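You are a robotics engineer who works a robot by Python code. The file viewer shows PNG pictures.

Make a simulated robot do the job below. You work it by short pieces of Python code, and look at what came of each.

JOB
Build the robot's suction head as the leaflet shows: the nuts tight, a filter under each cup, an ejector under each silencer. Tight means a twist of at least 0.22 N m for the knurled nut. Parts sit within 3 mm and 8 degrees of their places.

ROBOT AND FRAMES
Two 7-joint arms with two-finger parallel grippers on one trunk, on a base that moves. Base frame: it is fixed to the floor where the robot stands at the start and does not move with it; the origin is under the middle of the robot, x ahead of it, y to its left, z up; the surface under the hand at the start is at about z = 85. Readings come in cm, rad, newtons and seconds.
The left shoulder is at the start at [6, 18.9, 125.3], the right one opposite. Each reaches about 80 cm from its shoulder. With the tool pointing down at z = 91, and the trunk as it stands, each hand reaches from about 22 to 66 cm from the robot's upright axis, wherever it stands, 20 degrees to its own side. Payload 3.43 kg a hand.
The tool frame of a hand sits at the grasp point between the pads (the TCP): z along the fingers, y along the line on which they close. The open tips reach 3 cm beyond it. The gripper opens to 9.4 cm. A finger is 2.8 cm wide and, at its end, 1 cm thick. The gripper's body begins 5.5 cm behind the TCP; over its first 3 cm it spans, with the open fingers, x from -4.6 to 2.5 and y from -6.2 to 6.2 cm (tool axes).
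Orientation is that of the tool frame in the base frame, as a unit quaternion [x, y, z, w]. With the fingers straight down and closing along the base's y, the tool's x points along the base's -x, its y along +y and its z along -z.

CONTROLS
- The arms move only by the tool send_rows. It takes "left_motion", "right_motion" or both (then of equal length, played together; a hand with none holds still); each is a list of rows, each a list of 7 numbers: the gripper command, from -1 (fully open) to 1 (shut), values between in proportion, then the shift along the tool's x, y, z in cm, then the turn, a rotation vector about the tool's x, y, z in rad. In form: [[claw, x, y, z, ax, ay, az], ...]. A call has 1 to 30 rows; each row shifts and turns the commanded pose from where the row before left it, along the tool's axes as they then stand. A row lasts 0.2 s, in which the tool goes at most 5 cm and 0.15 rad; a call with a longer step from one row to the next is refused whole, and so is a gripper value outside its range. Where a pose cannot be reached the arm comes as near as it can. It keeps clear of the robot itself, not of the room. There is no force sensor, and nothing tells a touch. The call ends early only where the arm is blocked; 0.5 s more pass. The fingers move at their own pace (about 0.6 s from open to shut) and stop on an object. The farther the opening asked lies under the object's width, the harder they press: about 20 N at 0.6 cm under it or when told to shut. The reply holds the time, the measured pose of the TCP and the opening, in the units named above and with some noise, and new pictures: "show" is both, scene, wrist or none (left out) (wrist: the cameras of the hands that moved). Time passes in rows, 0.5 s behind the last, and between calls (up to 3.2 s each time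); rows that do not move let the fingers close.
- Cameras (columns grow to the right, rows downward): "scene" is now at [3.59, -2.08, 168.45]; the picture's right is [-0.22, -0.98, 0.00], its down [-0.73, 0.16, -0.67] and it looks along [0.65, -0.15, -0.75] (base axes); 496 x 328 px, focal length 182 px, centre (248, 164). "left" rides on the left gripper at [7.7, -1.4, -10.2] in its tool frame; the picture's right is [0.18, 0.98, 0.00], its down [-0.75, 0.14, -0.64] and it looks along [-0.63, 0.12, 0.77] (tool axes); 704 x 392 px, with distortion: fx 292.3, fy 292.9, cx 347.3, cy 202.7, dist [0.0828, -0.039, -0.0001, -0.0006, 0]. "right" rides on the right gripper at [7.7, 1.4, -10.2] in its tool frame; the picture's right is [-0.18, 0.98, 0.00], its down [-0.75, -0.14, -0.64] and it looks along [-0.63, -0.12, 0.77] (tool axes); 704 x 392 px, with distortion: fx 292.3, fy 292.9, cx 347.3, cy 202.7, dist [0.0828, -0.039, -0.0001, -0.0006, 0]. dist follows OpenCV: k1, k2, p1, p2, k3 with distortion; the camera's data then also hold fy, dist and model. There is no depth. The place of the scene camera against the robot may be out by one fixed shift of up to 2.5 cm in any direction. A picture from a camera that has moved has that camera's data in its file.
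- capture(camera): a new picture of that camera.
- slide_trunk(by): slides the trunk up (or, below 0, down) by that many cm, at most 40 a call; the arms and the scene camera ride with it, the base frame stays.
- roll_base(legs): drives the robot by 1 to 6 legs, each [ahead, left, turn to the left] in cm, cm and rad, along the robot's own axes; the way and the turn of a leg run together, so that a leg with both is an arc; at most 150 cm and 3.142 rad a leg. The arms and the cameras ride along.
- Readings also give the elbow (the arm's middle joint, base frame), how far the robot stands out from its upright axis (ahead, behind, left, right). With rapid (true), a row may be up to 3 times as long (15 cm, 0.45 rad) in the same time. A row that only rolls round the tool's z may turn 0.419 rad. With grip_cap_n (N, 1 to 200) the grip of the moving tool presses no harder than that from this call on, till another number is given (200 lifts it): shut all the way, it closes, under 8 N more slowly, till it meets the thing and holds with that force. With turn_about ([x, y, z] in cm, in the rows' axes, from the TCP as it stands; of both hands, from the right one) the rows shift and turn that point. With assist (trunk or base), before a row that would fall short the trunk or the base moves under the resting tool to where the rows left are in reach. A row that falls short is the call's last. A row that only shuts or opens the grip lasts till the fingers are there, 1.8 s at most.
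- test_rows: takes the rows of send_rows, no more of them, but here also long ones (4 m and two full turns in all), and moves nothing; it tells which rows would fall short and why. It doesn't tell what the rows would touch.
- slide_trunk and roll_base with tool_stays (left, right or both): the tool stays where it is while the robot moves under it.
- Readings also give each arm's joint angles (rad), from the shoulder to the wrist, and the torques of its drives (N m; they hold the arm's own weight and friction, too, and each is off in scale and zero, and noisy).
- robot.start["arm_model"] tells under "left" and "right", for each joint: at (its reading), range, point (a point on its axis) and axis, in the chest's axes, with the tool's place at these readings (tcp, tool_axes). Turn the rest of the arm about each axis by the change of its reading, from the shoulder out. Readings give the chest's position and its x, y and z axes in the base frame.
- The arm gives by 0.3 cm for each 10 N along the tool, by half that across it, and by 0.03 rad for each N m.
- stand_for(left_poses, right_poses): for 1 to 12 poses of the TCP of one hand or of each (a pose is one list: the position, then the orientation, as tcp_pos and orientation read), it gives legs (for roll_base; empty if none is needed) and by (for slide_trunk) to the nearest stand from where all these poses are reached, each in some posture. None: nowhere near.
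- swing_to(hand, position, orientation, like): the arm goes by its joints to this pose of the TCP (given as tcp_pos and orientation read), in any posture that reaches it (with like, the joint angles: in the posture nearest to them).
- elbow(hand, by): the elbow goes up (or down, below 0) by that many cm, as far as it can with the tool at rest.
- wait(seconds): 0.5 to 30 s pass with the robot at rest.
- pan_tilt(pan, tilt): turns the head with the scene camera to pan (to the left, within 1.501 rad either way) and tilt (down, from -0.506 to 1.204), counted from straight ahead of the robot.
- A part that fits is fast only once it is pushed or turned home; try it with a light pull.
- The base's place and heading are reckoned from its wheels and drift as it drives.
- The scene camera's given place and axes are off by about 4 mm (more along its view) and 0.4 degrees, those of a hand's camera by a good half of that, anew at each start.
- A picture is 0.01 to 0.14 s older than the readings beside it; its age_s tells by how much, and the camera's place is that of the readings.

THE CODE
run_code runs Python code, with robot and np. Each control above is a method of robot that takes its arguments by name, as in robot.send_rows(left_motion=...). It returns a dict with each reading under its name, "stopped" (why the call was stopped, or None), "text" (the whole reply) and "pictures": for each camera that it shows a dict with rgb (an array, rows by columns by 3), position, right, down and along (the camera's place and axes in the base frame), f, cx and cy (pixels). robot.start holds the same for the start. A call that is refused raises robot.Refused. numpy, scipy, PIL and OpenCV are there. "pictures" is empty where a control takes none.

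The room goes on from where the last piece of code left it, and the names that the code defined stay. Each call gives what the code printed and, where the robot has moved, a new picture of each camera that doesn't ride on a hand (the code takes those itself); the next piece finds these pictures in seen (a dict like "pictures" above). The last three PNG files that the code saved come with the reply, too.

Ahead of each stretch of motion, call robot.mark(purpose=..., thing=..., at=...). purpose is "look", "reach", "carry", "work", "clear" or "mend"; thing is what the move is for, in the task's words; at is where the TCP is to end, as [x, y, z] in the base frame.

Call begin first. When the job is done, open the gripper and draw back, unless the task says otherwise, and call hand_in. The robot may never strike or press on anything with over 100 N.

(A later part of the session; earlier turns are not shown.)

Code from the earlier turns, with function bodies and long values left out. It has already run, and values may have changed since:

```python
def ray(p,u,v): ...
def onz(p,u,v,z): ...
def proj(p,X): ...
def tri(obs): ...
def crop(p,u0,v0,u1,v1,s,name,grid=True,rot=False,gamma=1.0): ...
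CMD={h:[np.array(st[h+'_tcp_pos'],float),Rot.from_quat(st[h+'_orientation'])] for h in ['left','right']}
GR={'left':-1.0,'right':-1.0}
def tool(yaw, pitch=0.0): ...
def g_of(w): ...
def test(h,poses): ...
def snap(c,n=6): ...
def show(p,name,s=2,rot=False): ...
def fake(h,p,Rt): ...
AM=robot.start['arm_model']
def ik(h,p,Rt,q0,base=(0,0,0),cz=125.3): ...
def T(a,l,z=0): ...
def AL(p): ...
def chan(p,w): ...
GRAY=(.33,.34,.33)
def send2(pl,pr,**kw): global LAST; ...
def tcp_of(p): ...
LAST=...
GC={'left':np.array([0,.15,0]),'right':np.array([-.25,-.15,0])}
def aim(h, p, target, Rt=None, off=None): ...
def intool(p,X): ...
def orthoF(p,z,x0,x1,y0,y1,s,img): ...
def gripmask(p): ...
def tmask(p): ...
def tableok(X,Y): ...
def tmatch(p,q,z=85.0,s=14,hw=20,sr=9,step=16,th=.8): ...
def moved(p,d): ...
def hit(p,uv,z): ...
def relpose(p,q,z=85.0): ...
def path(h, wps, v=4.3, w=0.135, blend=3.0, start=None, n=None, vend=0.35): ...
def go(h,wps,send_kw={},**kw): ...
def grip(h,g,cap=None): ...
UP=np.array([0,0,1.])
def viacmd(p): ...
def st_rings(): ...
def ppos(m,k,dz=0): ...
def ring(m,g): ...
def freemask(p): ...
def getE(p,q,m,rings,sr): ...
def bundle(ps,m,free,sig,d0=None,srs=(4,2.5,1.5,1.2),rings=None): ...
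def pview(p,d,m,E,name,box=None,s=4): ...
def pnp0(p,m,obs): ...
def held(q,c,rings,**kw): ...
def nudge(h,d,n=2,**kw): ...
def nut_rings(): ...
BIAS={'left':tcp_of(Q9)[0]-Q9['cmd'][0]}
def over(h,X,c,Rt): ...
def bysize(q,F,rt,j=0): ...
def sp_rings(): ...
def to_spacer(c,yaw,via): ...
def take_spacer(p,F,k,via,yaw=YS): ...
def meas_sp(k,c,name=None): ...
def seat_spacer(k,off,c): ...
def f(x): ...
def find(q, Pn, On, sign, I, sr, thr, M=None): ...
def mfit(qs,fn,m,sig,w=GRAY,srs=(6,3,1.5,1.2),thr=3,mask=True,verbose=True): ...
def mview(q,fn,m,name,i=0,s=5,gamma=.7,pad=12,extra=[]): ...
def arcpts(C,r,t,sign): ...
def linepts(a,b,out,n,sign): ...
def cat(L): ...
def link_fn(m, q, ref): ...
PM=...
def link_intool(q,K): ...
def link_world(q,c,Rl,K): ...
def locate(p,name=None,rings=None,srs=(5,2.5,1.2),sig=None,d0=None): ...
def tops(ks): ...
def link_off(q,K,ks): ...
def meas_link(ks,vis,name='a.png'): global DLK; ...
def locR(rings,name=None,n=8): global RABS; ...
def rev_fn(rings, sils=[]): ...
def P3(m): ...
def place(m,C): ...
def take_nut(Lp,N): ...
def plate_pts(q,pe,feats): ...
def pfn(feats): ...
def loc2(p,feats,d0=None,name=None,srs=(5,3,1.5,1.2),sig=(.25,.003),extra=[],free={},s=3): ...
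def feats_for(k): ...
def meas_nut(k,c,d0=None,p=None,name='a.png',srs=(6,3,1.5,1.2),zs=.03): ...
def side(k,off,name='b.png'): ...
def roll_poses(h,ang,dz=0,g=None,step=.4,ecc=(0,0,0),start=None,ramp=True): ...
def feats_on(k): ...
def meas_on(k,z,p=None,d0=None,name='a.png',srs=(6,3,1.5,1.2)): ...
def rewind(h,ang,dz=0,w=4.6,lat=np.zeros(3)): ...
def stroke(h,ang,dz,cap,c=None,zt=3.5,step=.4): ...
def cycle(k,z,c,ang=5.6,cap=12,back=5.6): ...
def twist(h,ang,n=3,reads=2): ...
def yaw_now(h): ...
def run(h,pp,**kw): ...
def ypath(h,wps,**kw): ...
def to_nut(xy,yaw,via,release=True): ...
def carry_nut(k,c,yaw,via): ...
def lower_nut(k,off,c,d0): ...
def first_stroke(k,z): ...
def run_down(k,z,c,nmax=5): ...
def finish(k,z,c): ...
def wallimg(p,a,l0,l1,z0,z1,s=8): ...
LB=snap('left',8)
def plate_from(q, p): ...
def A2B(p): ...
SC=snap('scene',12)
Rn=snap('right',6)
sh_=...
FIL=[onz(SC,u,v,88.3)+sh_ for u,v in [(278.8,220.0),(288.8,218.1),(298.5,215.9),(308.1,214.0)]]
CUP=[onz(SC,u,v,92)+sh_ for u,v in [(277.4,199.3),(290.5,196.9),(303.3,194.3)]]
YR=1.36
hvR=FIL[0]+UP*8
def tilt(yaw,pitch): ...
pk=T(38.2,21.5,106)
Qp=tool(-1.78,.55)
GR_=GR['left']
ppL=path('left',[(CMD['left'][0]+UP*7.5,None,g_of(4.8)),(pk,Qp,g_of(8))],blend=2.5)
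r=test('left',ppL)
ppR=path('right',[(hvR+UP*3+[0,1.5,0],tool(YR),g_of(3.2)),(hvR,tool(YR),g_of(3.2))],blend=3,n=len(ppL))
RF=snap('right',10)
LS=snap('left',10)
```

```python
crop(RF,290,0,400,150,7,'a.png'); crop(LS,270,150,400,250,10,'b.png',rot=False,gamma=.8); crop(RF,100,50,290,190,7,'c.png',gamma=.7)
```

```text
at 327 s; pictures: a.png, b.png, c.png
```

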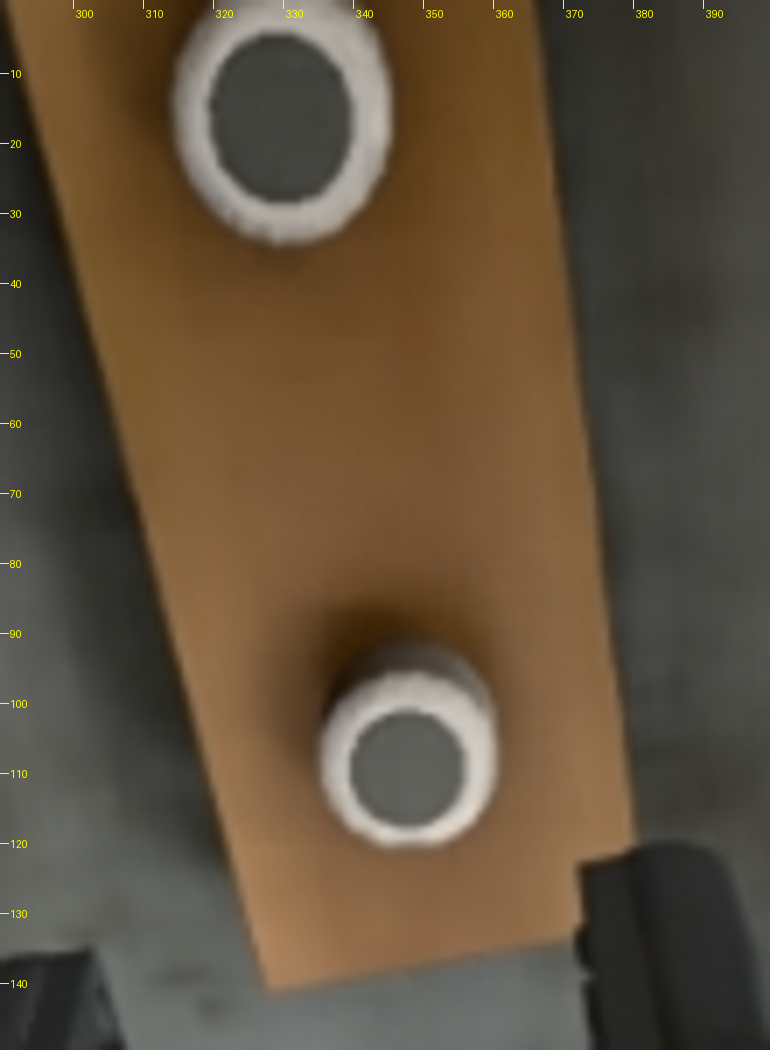

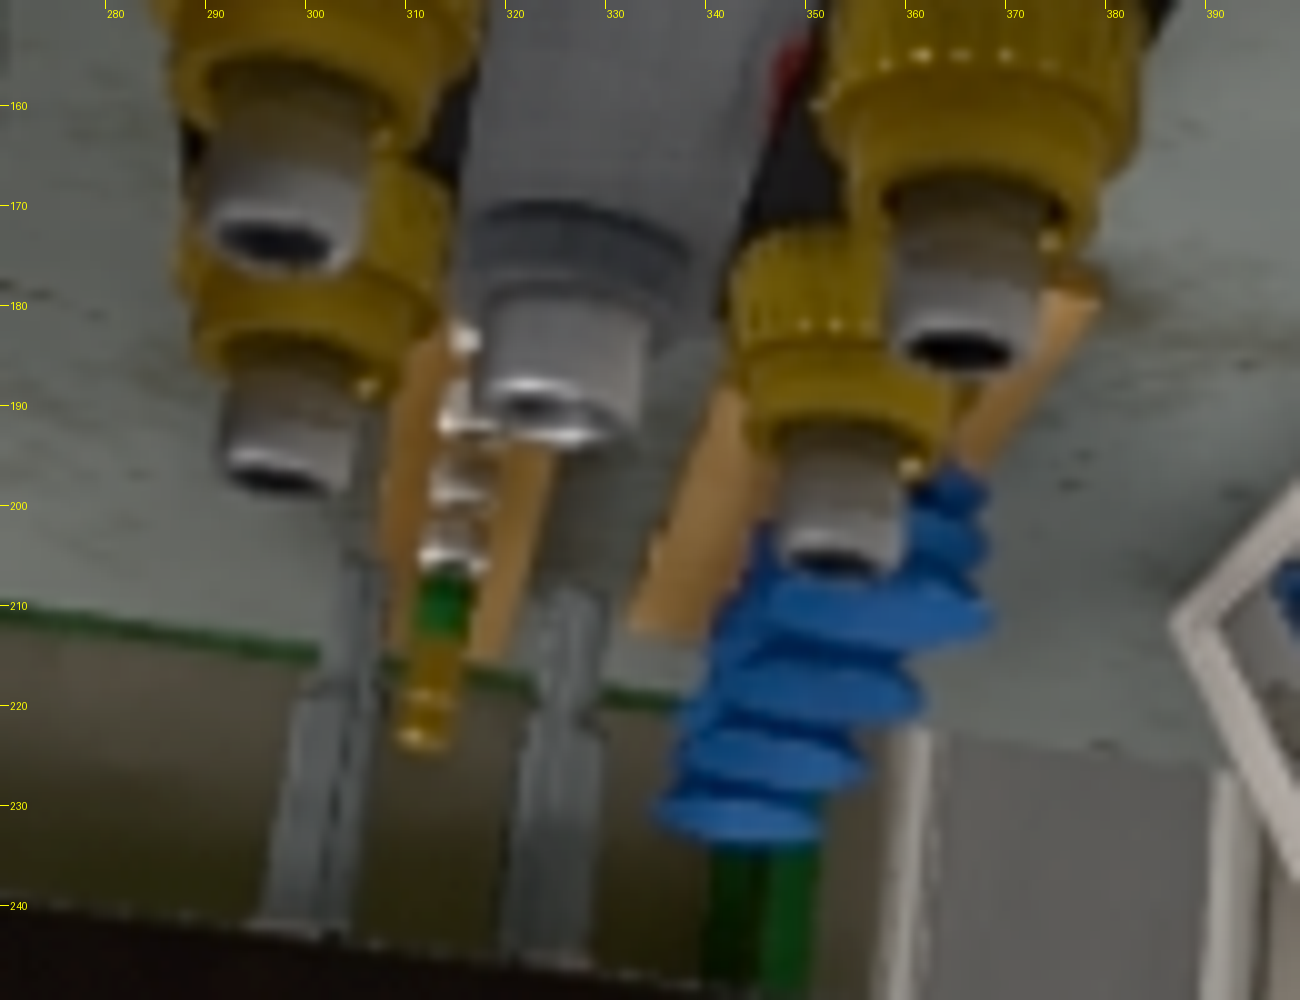

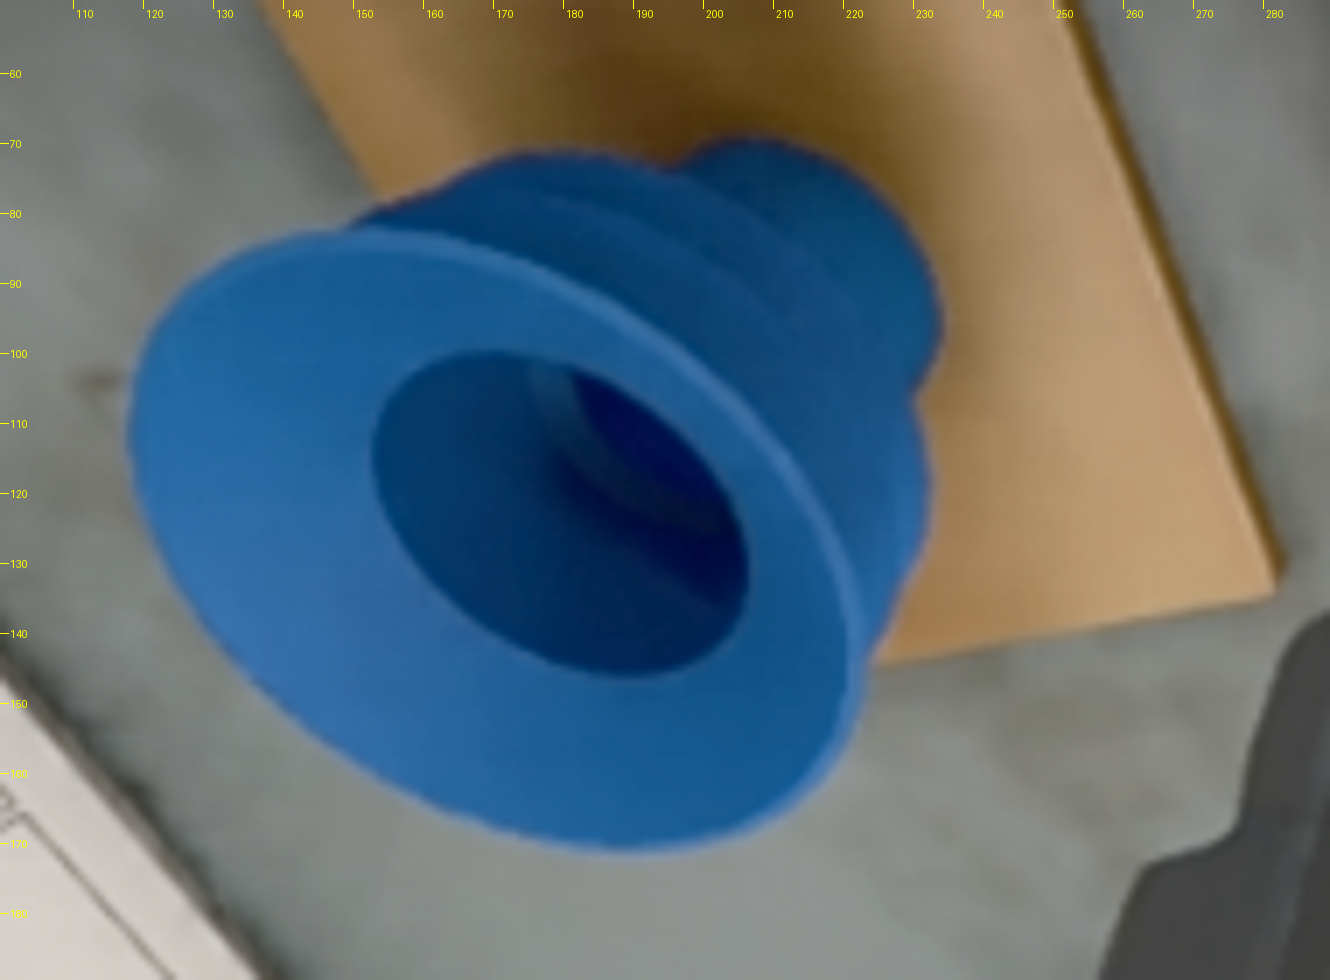

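```python
d=pnp0(LS,PM,{'FL':(296.7,173.6),'FR':(297,197.3),'BL':(365.3,184.3),'BR':(352.8,205.5),'PL':(347,100)}); print(d)
QL=loc2(LS,feats_on('FL'),d,'a.png',srs=(3,1.5,1.2),sig=(.3,.005),s=5)
X,e=tri([(RF,329.8,16.3),(QL,316.7,191.8)]); print(X,AL(X),e)
X,e=tri([(RF,329.8,16.3),(LS,316.7,191.8)]); print(X,AL(X),e)
for z in (87.5,88,88.5,89):
    a=onz(RF,347.8,109.2,z); b=onz(RF,329.8,16.3,z); print(z,AL(a),AL(b),np.linalg.norm(a-b),[AL(onz(QL,u,v,z))[:2] for u,v in[(316.7,191.8),(315.8,199),(315,205.6)]])
```

```text
[ 0.249 -0.098 -0.032 -0.     0.002  0.003]
 loc [0.383 0.094 0.167] [1.983 4.272 0.019] n 227 mad 0.38 {}
[ 31.204 -36.843  87.927] [ 38.55  -29.068  87.927] [0.1987044946018007, 0.1987044946018131]
[ 31.081 -36.814  87.911] [ 38.424 -29.067  87.911] [0.32570562693066996, 0.3257056269306584]
87.5 [ 38.704 -23.804  87.5  ] [ 38.781 -29.014  87.5  ] 5.210208431208804 [array([ 38.377, -30.19 ]), array([ 38.522, -35.363]), array([ 38.681, -40.806])]
88 [ 38.669 -24.003  88.   ] [ 38.744 -29.077  88.   ] 5.073958210727399 [array([ 38.347, -28.83 ]), array([ 38.489, -33.893]), array([ 38.645, -39.219])]
88.5 [ 38.634 -24.203  88.5  ] [ 38.707 -29.14   88.5  ] 4.937707990246 [array([ 38.317, -27.471]), array([ 38.456, -32.423]), array([ 38.609, -37.632])]
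89 [ 38.599 -24.402  89.   ] [ 38.67  -29.203  89.   ] 4.801457769764596 [array([ 38.287, -26.111]), array([ 38.423, -30.952]), array([ 38.572, -36.046])]
at 327 s; pictures: a.png
```

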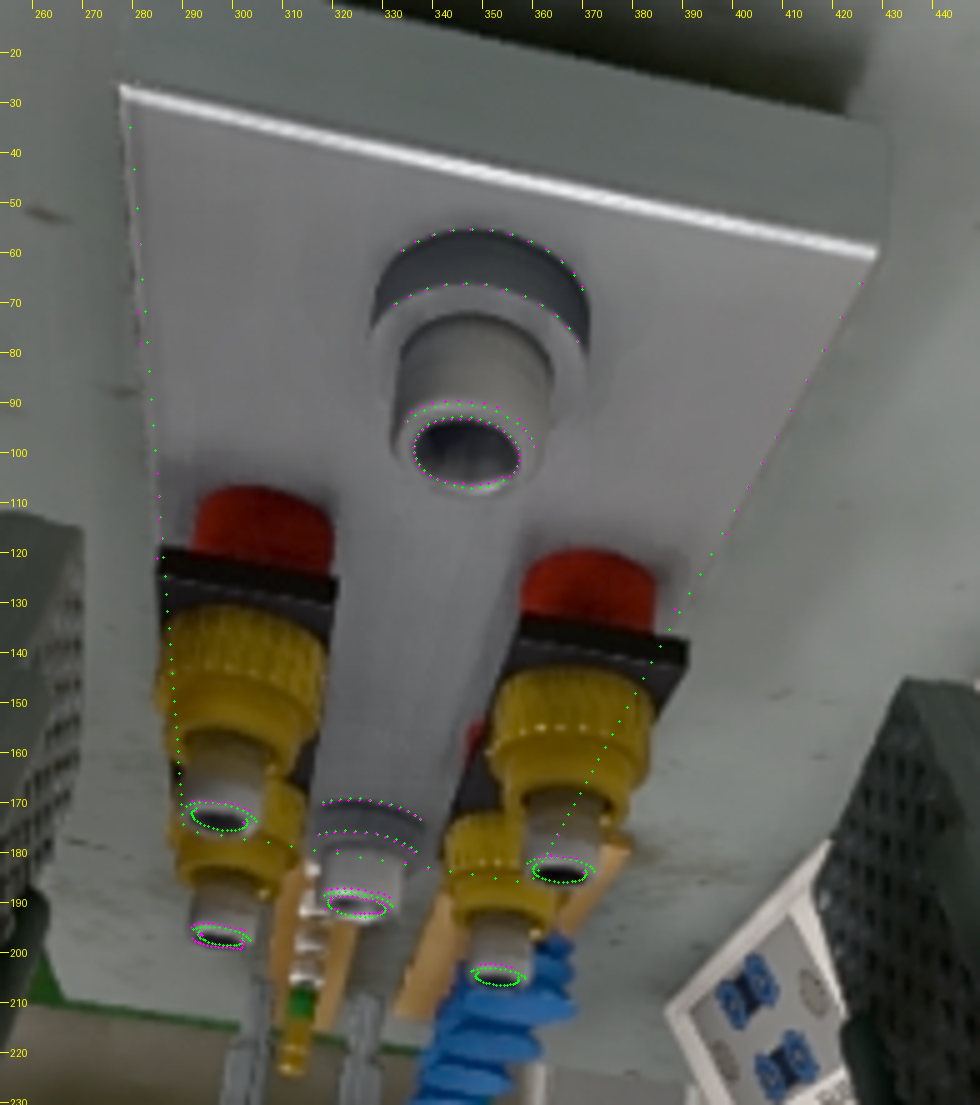

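```python
BLU=(-.5,0,.5); 
fil_fn=rev_fn([('rd',None,1,(-180,172)),('R','hc',-1,(95,265))],[('R','hb','hc',-1)])
C=onz(RF,347.8,109.2,88.0)
FT=dict(x=C[0],y=C[1],z=88.0,rd=.55,R=.83,hc=-.1,hb=-.9)
F1=mfit(RF,fil_fn,FT,dict(x=.3,y=.3,rd=.1,R=.1,hc=.05),w=(0,0,1),srs=(3,1.5,1.2),mask=False); im=mview(RF,fil_fn,F1,'a.png',s=14,extra=[(P3(F1)-UP*1.2,F1['R'])])
def toolhit(p,u,v,z):
    t,Q=tcp_of(p); o,r=ray(p,u,v); o=Q.inv().apply(o-t); r=Q.inv().apply(r); return o+r*(z-o[2])/r[2]
crop(RF,260,100,420,200,8,'b.png',gamma=.6)
print(toolhit(RF,302.5,135,3.1),toolhit(RF,372.3,123,3.1),RF['w'])
print(toolhit(LB,296,120,3.1),toolhit(LB,412,142,3.1),LB['w'])
crop(LB,260,100,450,200,7,'c.png',gamma=.6)
print(intool(RF,P3(F1)))
```

```text
mfit {'x': 32.441, 'y': -31.906, 'rd': 0.548, 'R': 0.811, 'hc': -0.14} n 86 mad 0.10
[ 1.133 -1.958  3.1  ] [1.116 1.533 3.1  ] 3.22
[ 1.333 -2.675  3.1  ] [1.26  3.107 3.1  ] 5.59
[-0.152  0.109  8.312]
at 327 s; pictures: a.png, b.png, c.png
```

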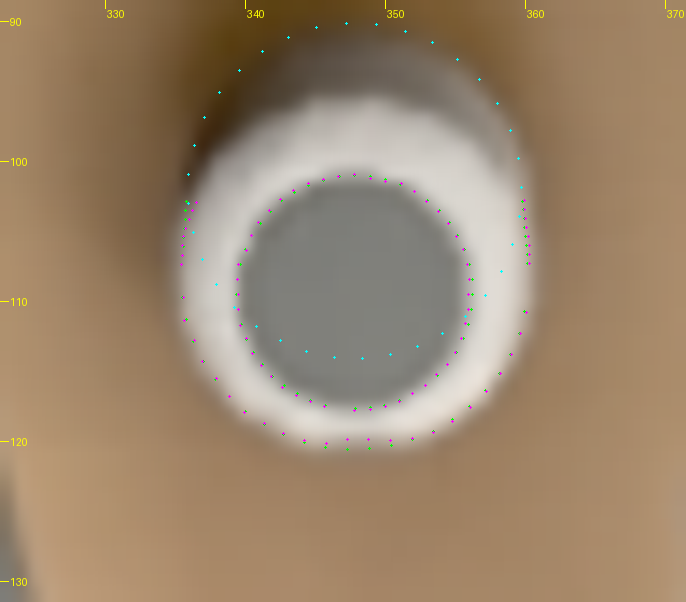

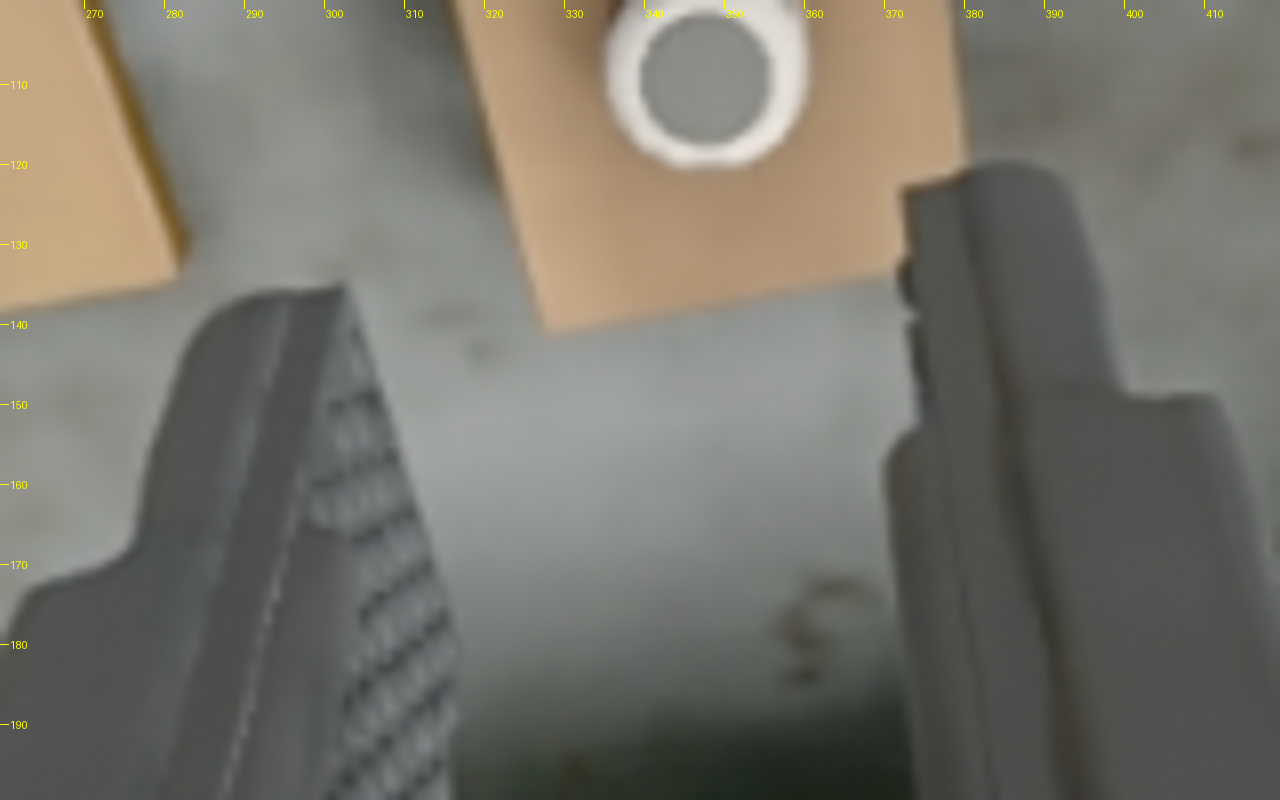

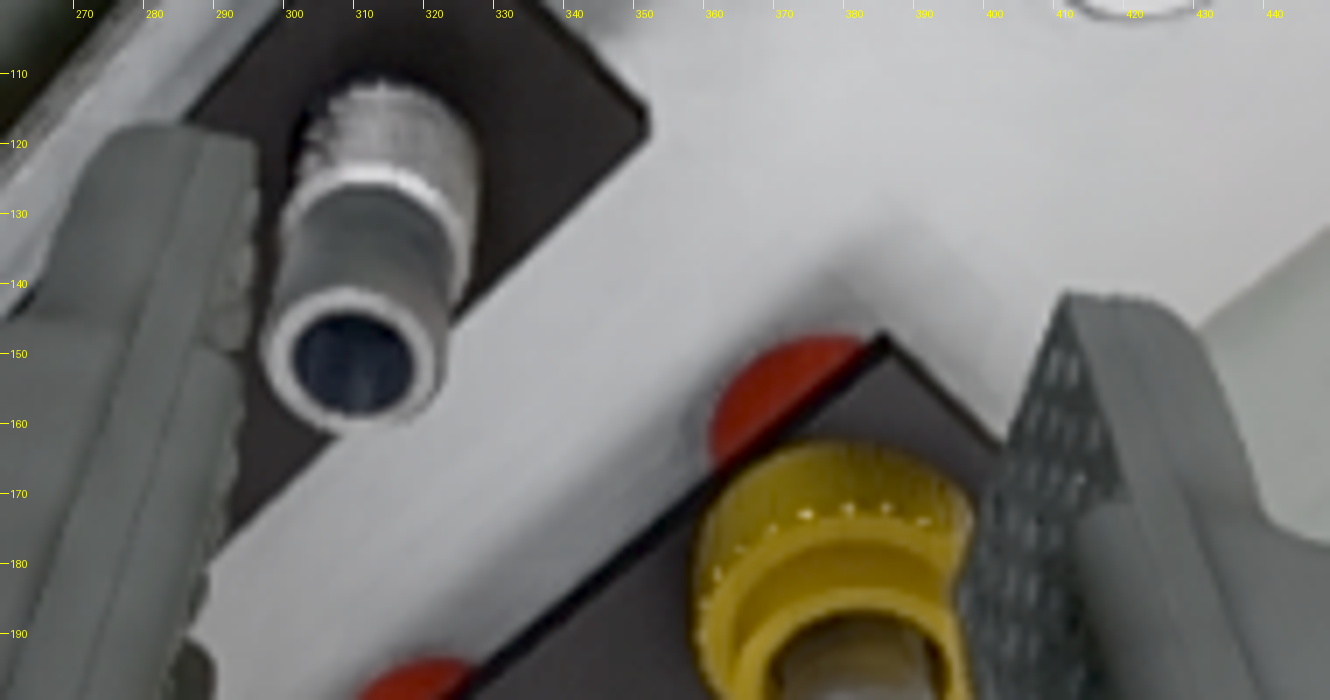

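```python
AXR=np.array([-.12,-.19,0]); GC['right']=AXR
tg=aim('right',RF,P3(F1),off=AXR+[0,0,2.35]); print(tg)
go('right',[(tg+UP*2.5,None,g_of(2.8)),(tg,None,g_of(2.8))],v=2.6,blend=1)
Rg=snap('right',8); show(Rg,'a.png')
F2=mfit(Rg,fil_fn,F1,dict(x=.3,y=.3,z=.3),w=(0,0,1),srs=(5,3,1.5,1.2),mask=False); mview(Rg,fil_fn,F2,'b.png',s=10,pad=30,extra=[(P3(F2)-UP*1.15,F1['R'])]); print(intool(Rg,P3(F2)))
F3=mfit([RF,Rg],fil_fn,F2,dict(x=.3,y=.3,z=.3,rd=.1,R=.1,hc=.05),w=(0,0,1),srs=(3,1.5,1.2),mask=False)
```

```text
[ 32.092 -31.646  90.338]
right t 328.7 pos [ 32.27 -31.58  90.24] err [ 0.178  0.066 -0.098] rot err [-0.004  0.002 -0.   ] w 2.82 
  q [0.222, 0.279, 1.414, 1.133, -0.014, 0.314, -1.782] tq [-0.05, -9.46, -7.57, -2.69, 0.02, -0.21, 0.01] chest [1.99, 1.68, 125.55]
 mfit {'x': 32.283, 'y': -31.915, 'z': 88.343} n 62 mad 0.15
[ 0.09  -0.049  1.807]
 mfit {'x': 32.229, 'y': -32.061, 'z': 88.607, 'rd': 0.54, 'R': 0.664, 'hc': -0.004} n 119 mad 0.19
at 329 s; pictures: scene, a.png, b.png
```

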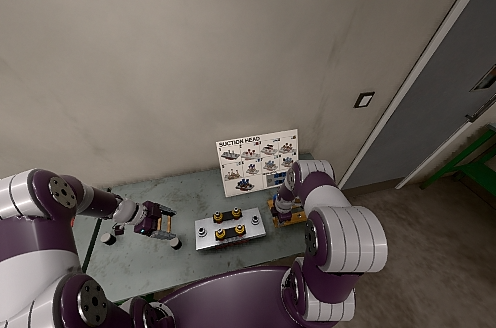

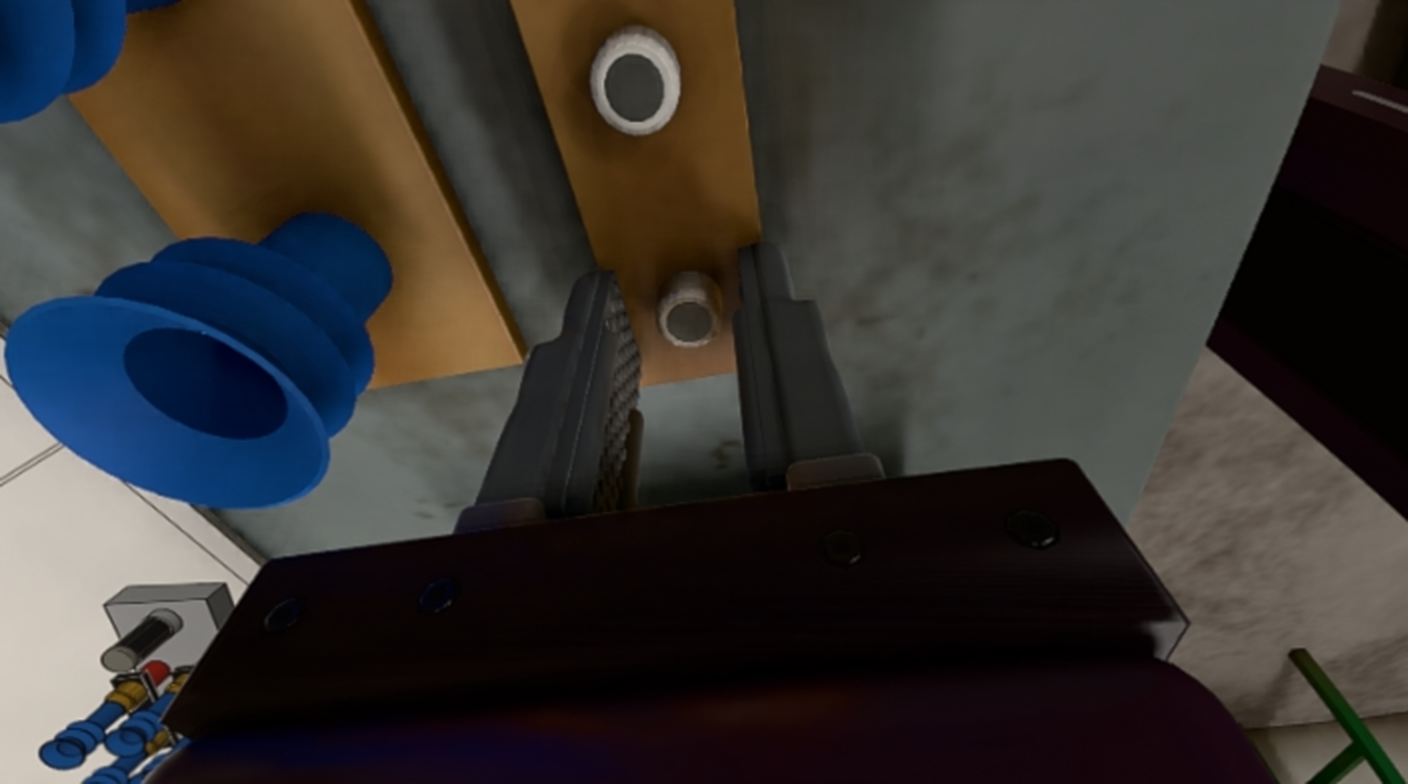

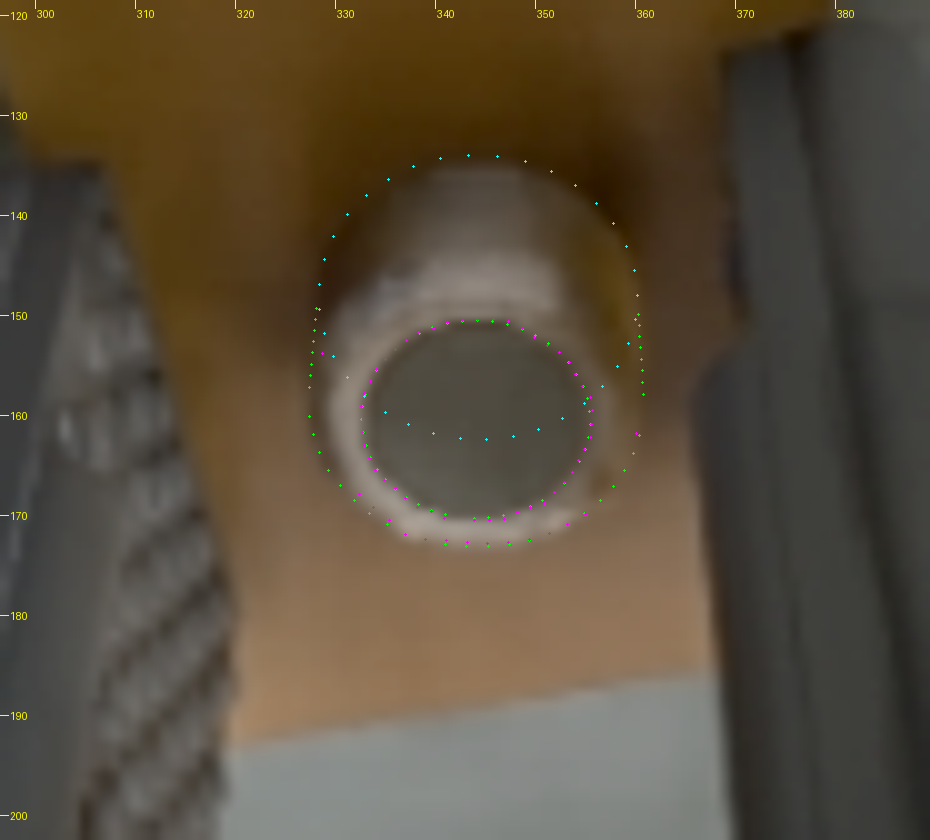

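```python
disc_fn=rev_fn([('rd',None,1,(-180,172))])
def disc(p,uv,z,rd=.55,free=dict(x=.3,y=.3,rd=.1)):
    C=onz(p,*uv,z); return mfit(p,disc_fn,dict(x=C[0],y=C[1],z=z,rd=rd),free,w=GRAY,srs=(3,1.5,1.2),mask=False,thr=2)
for p,u1,u2 in [(RF,(347.8,109.2),(329.8,16.3)),(Rg,(344.3,160.3),(317,43.5))]:
    a=disc(p,u1,88.3); b=disc(p,u2,88.3); s=np.linalg.norm(P3(a)-P3(b)); h=p['position'][2]-88.3
    print('spacing',s,'cam height',h,'h if 5.0',h*5/s,'rd if 5',a['rd']*5/s,b['rd']*5/s,'cam z',p['position'][2],'tcp',tcp_of(p)[0],p['meas'][0],p['cmd'][0])
crop(Rg,220,120,400,210,7,'a.png',gamma=.6)
LS2=snap('left',12); crop(LS2,285,160,355,240,14,'b.png',gamma=.7)
```

```text
mfit {'x': 32.401, 'y': -32.019, 'rd': 0.539} n 47 mad 0.01
 mfit {'x': 31.379, 'y': -36.912, 'rd': 0.536} n 47 mad 0.10
spacing 4.997995439180336 cam height 18.320000000000007 h if 5.0 18.32734765660817 rd if 5 0.5388999850711326 0.536134608989814 cam z 106.62 tcp [ 32.527 -31.996  96.313] [ 32.51 -31.64  96.39] [ 32.386 -31.682  96.3  ]
 mfit {'x': 32.296, 'y': -31.888, 'rd': 0.553} n 46 mad 0.10
 mfit {'x': 31.267, 'y': -36.808, 'rd': 0.545} n 47 mad 0.10
spacing 5.026249654756416 cam height 12.150000000000006 h if 5.0 12.086546465616046 rd if 5 0.5505427514144238 0.5419115803407194 cam z 100.45 tcp [ 32.256 -31.801  90.149] [ 32.27 -31.58  90.24] [ 32.092 -31.646  90.338]
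at 329 s; pictures: a.png, b.png
```

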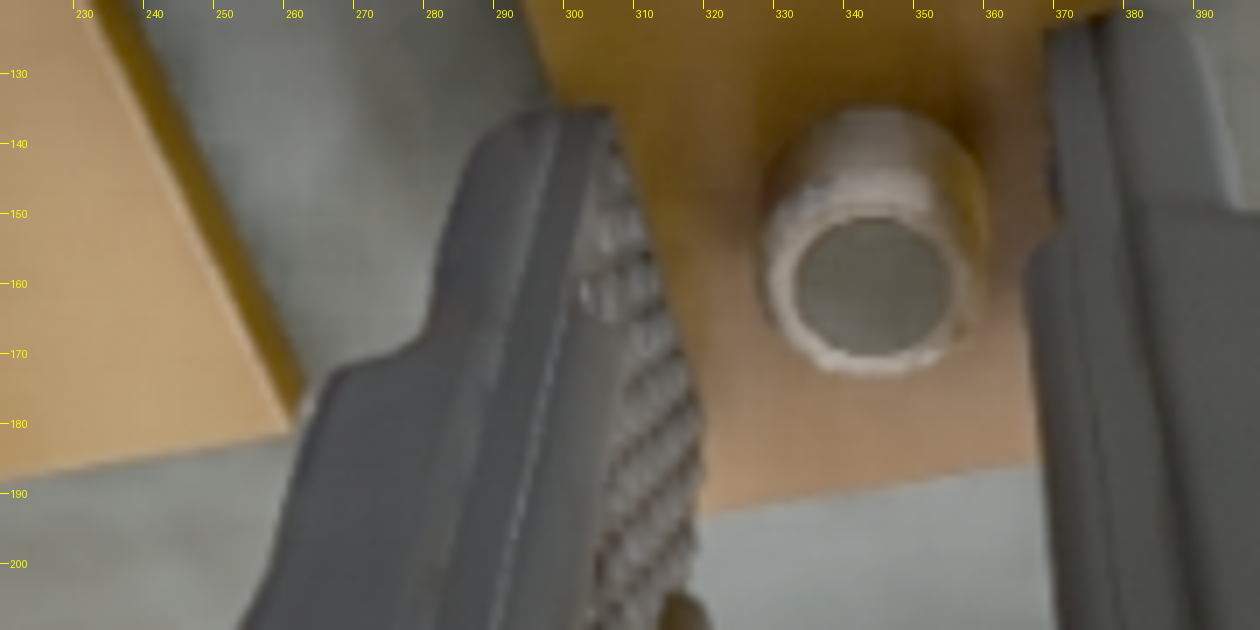

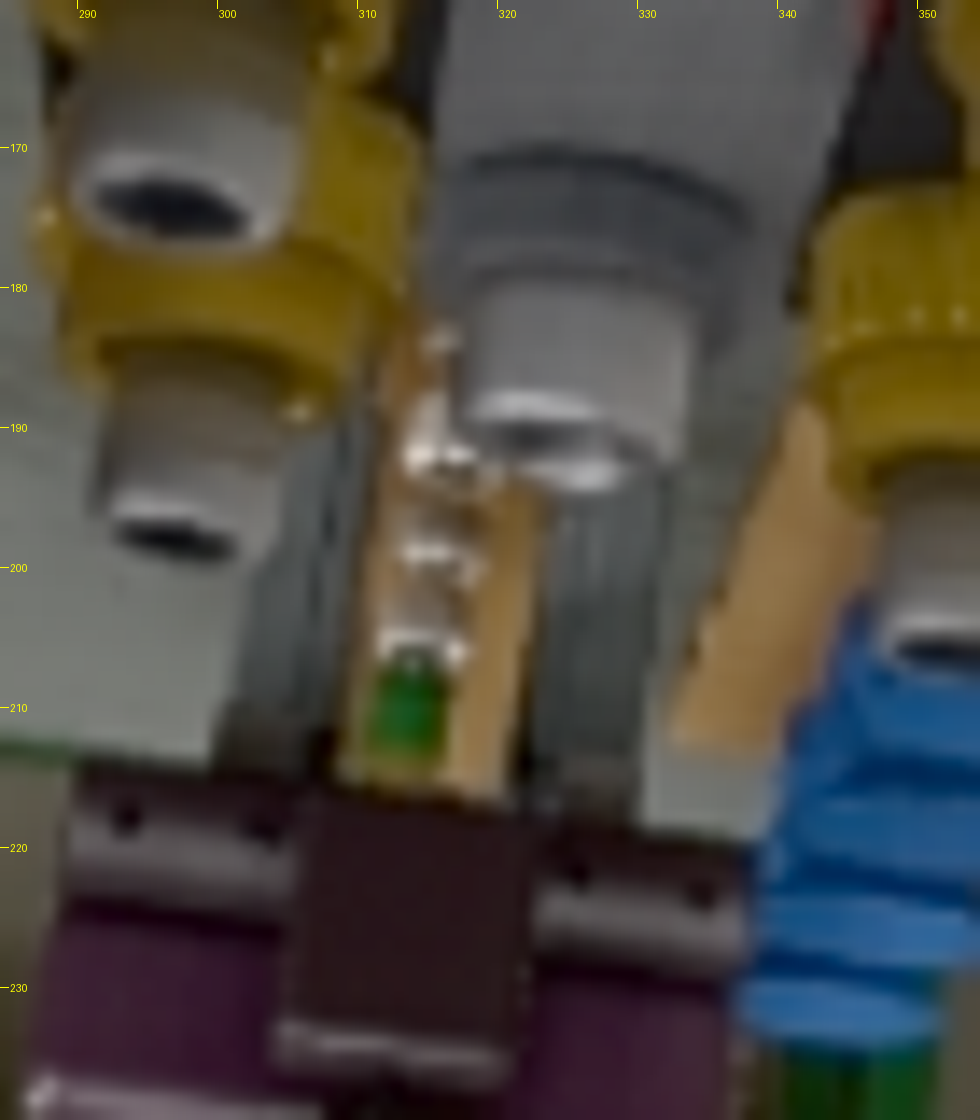

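```python
ZF=88.33
FD=dict(x=0,y=0,z=ZF,rd=.546)
def mdisc(p,C,free=dict(x=.3,y=.3,z=.3),srs=(4,2,1.2),verbose=False):
    return mfit(p,disc_fn,place(FD,C),free,w=GRAY,srs=srs,mask=False,thr=2,verbose=verbose)
a=mdisc(Rg,[32.29,-31.89,ZF],dict(x=.3,y=.3,z=.03)); print(P3(a),intool(Rg,P3(a)))
print(tri([(RF,282,134.5),(Rg,262.2,181.3)]),tri([(RF,327.7,141),(Rg,318.3,193.5)]))
tg=aim('right',Rg,P3(a),off=AXR+[0,0,2.22]); print(tg-CMD['right'][0])
nudge('right',tg-CMD['right'][0],n=1)
Rh=snap('right',6); b=mdisc(Rh,P3(a),dict(x=.3,y=.3,z=.1)); c=intool(Rh,P3(b)); print(c)
assert 1.98<c[2]<2.45 and abs(c[1]-AXR[1])<.25
grip('right',1.0,cap=8)
Ri=snap('right',8); t,Q=tcp_of(Ri); b=mdisc(Ri,t+Q.apply([c[0],AXR[1],c[2]]),dict(x=.3,y=.3,z=.1)); cF=intool(Ri,P3(b)); print(cF)
mview(Ri,disc_fn,b,'b.png',s=10,pad=35,extra=[(P3(b)-UP*1.05,.8)])
```

```text
[ 32.285 -31.912  88.342] [ 0.087 -0.051  1.808]
(array([ 38.179, -31.136,  85.766]), [0.09384087156193094, 0.09384087156193942]) (array([ 34.654, -30.192,  87.654]), [0.06360831557506741, 0.06360831557505944])
[-0.179 -0.169  0.414]
right t 329.5 pos [ 32.05 -31.64  90.67] err [ 0.137  0.175 -0.082] rot err [-0.006  0.001 -0.   ] w 2.82 
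  q [0.229, 0.257, 1.414, 1.15, -0.014, 0.318, -1.791] tq [-0.14, -9.81, -7.69, -2.57, -0.05, 0.02, 0.04] chest [1.98, 1.68, 125.54]
[-0.069 -0.214  2.221]
right t 330.4 pos [ 32.07 -31.66  90.67] err [ 0.157  0.155 -0.082] rot err [-0.004  0.002 -0.002] w 1.58 
  q [0.229, 0.26, 1.412, 1.148, -0.016, 0.323, -1.787] tq [0.12, -10.4, -7.27, -2.36, 0.04, -0.12, -0.05] chest [2.0, 1.68, 125.54]
[-0.077 -0.165  2.144]
at 330 s; pictures: scene, b.png
```

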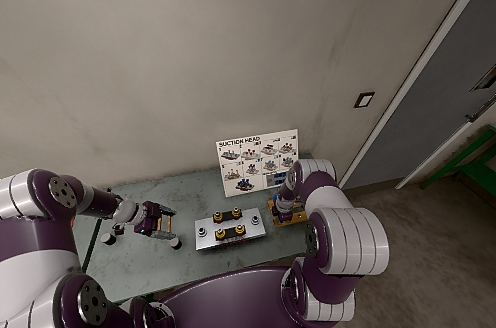

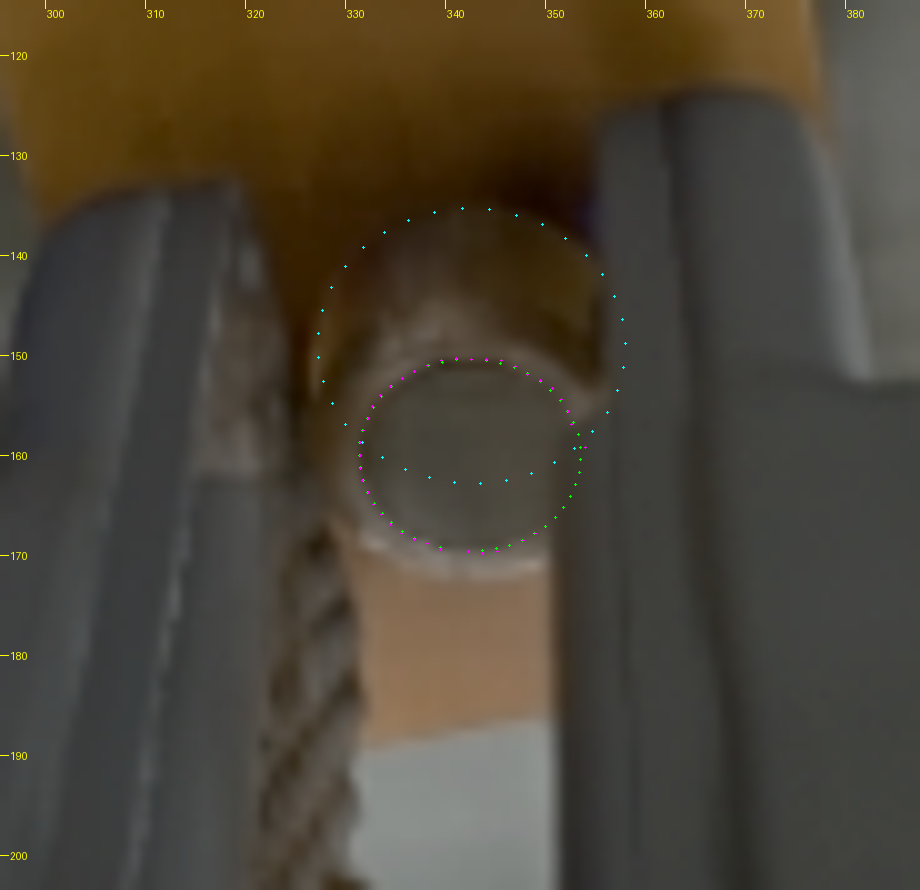

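```python
cF=np.array([-.07,-.18,2.19]); BIAS['right']=np.array([.1,-.1,-.1]); QY=tool(YR)
def carry_fil(k,c,dz=3.6):
    hv=over('right',ppos(PM,k,dz),c,QY); p0=CMD['right'][0]
    robot.mark(purpose='carry',thing='filter',at=(hv-UP*(dz-1.05)).tolist())
    u=(p0-hv)*[1,1,0]; u/=np.linalg.norm(u); v1=ppos(PM,k[0]+'R')+u*5; v1[2]=hv[2]+2.0
    wps=[(p0+UP*5,None,None),(v1,QY,None),(hv+UP*1.6,QY,None),(hv,None,None)]
    pp=path('right',wps,blend=[2.2,4,1.6]); print(len(pp),[ (round(AL(a[0])[1],1),round(a[0][2],1)) for a in pp]); run('right',pp)
k='FL'; carry_fil(k,cF)
Rj=snap('right',8); show(Rj,'a.png'); Lj=snap('left',10); crop(Lj,270,150,340,230,12,'b.png',gamma=.7)
```

```text
11 [(np.float64(-24.0), np.float64(92.4)), (np.float64(-23.7), np.float64(95.3)), (np.float64(-20.8), np.float64(98.0)), (np.float64(-17.6), np.float64(100.3)), (np.float64(-14.3), np.float64(102.6)), (np.float64(-11.0), np.float64(104.7)), (np.float64(-7.2), np.float64(105.8)), (np.float64(-3.2), np.float64(105.8)), (np.float64(0.6), np.float64(105.7)), (np.float64(3.1), np.float64(105.3)), (np.float64(3.5), np.float64(104.0))]
right t 333.8 pos [ 34.97  -4.27 103.97] err [ 0.065  0.038 -0.021] rot err [ 0.     0.    -0.002] w 1.54 
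  q [-0.632, 0.068, 1.114, 1.408, 0.0, 0.55, -0.942] tq [-0.54, -9.39, -8.92, -3.66, -0.06, 0.05, 0.03] chest [2.14, 1.66, 127.06]
at 334 s; pictures: scene, a.png, b.png
```

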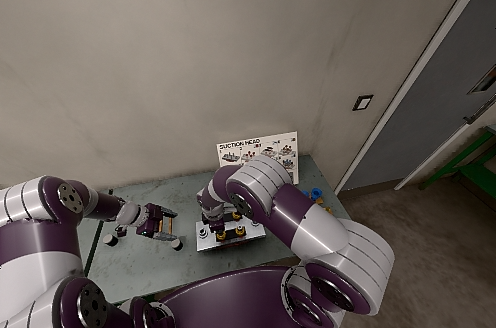

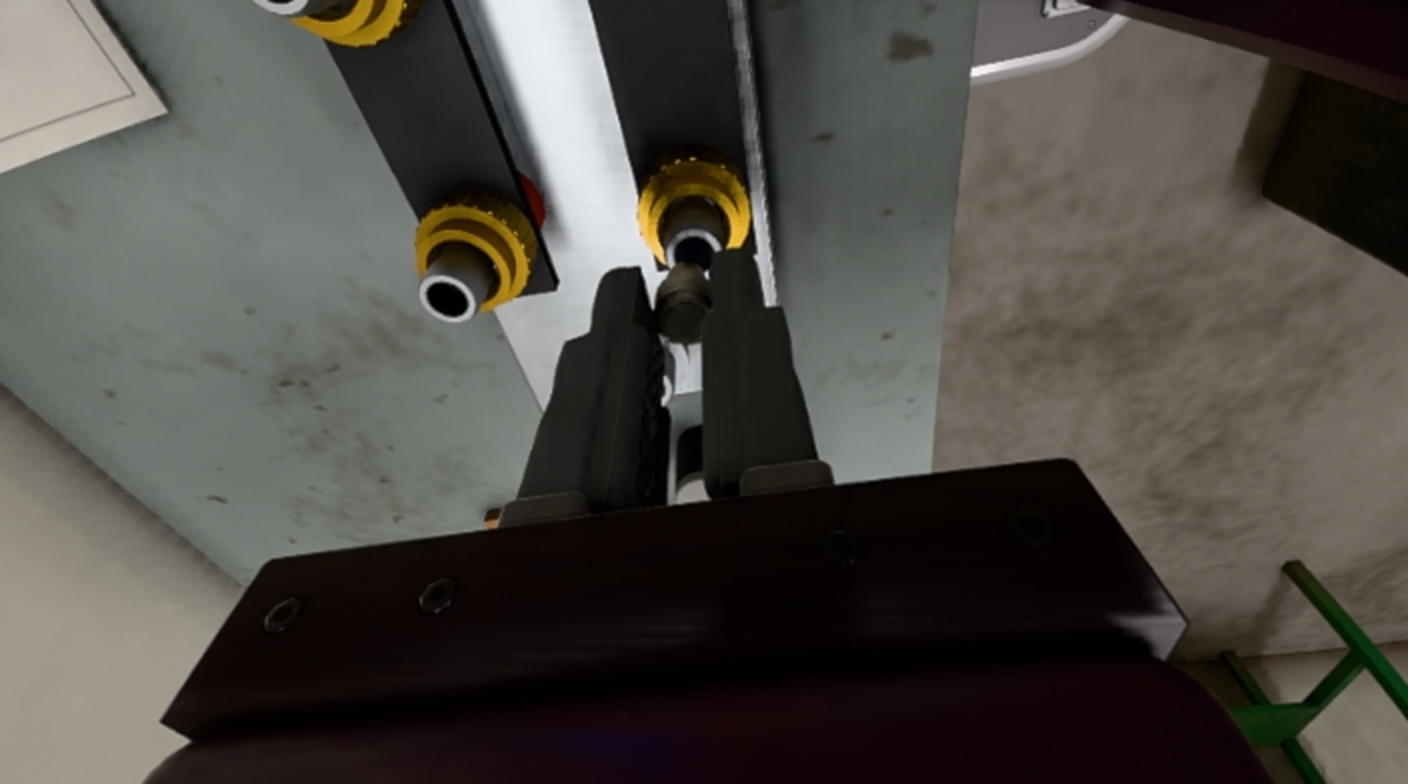

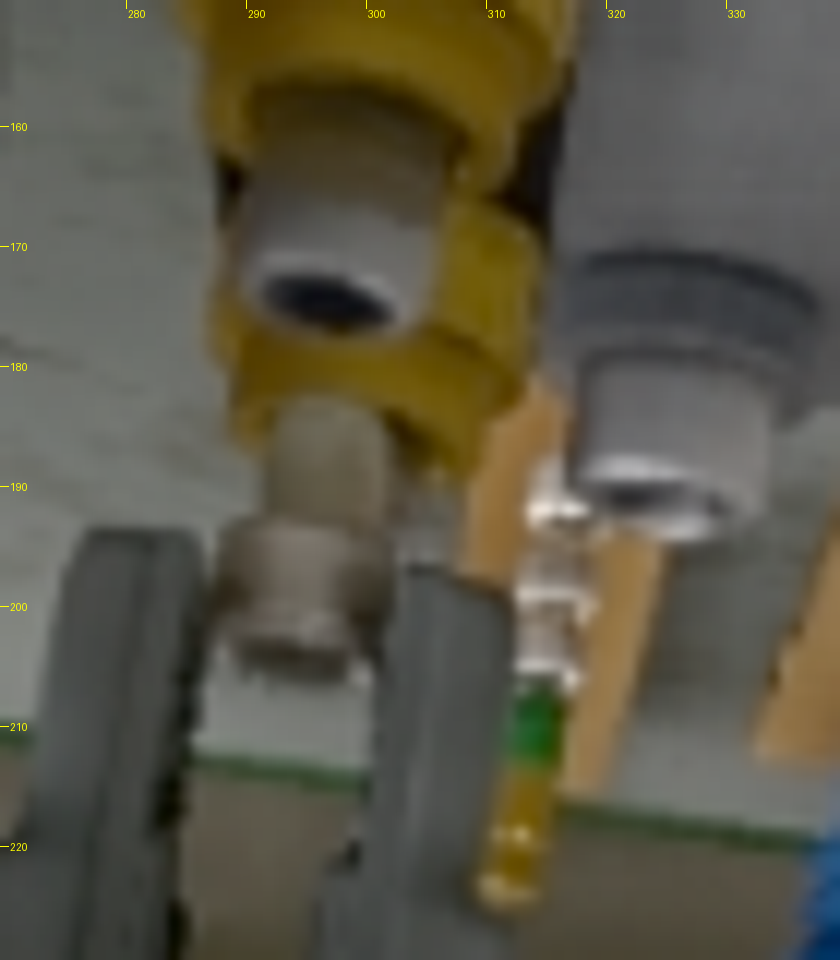

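```python
Rj['mask']=np.ones((392,704),np.uint8)
crop(Rj,300,90,390,190,10,'a.png',gamma=.5)
QR=loc2(Rj,feats_on(k),None,'b.png',srs=(5,3,1.5,1.2))
```

```text
 loc [-0.058  0.176 -0.314] [-0.245 -0.333 -3.209] n 57 mad 0.11 {}
at 334 s; pictures: a.png, b.png
```

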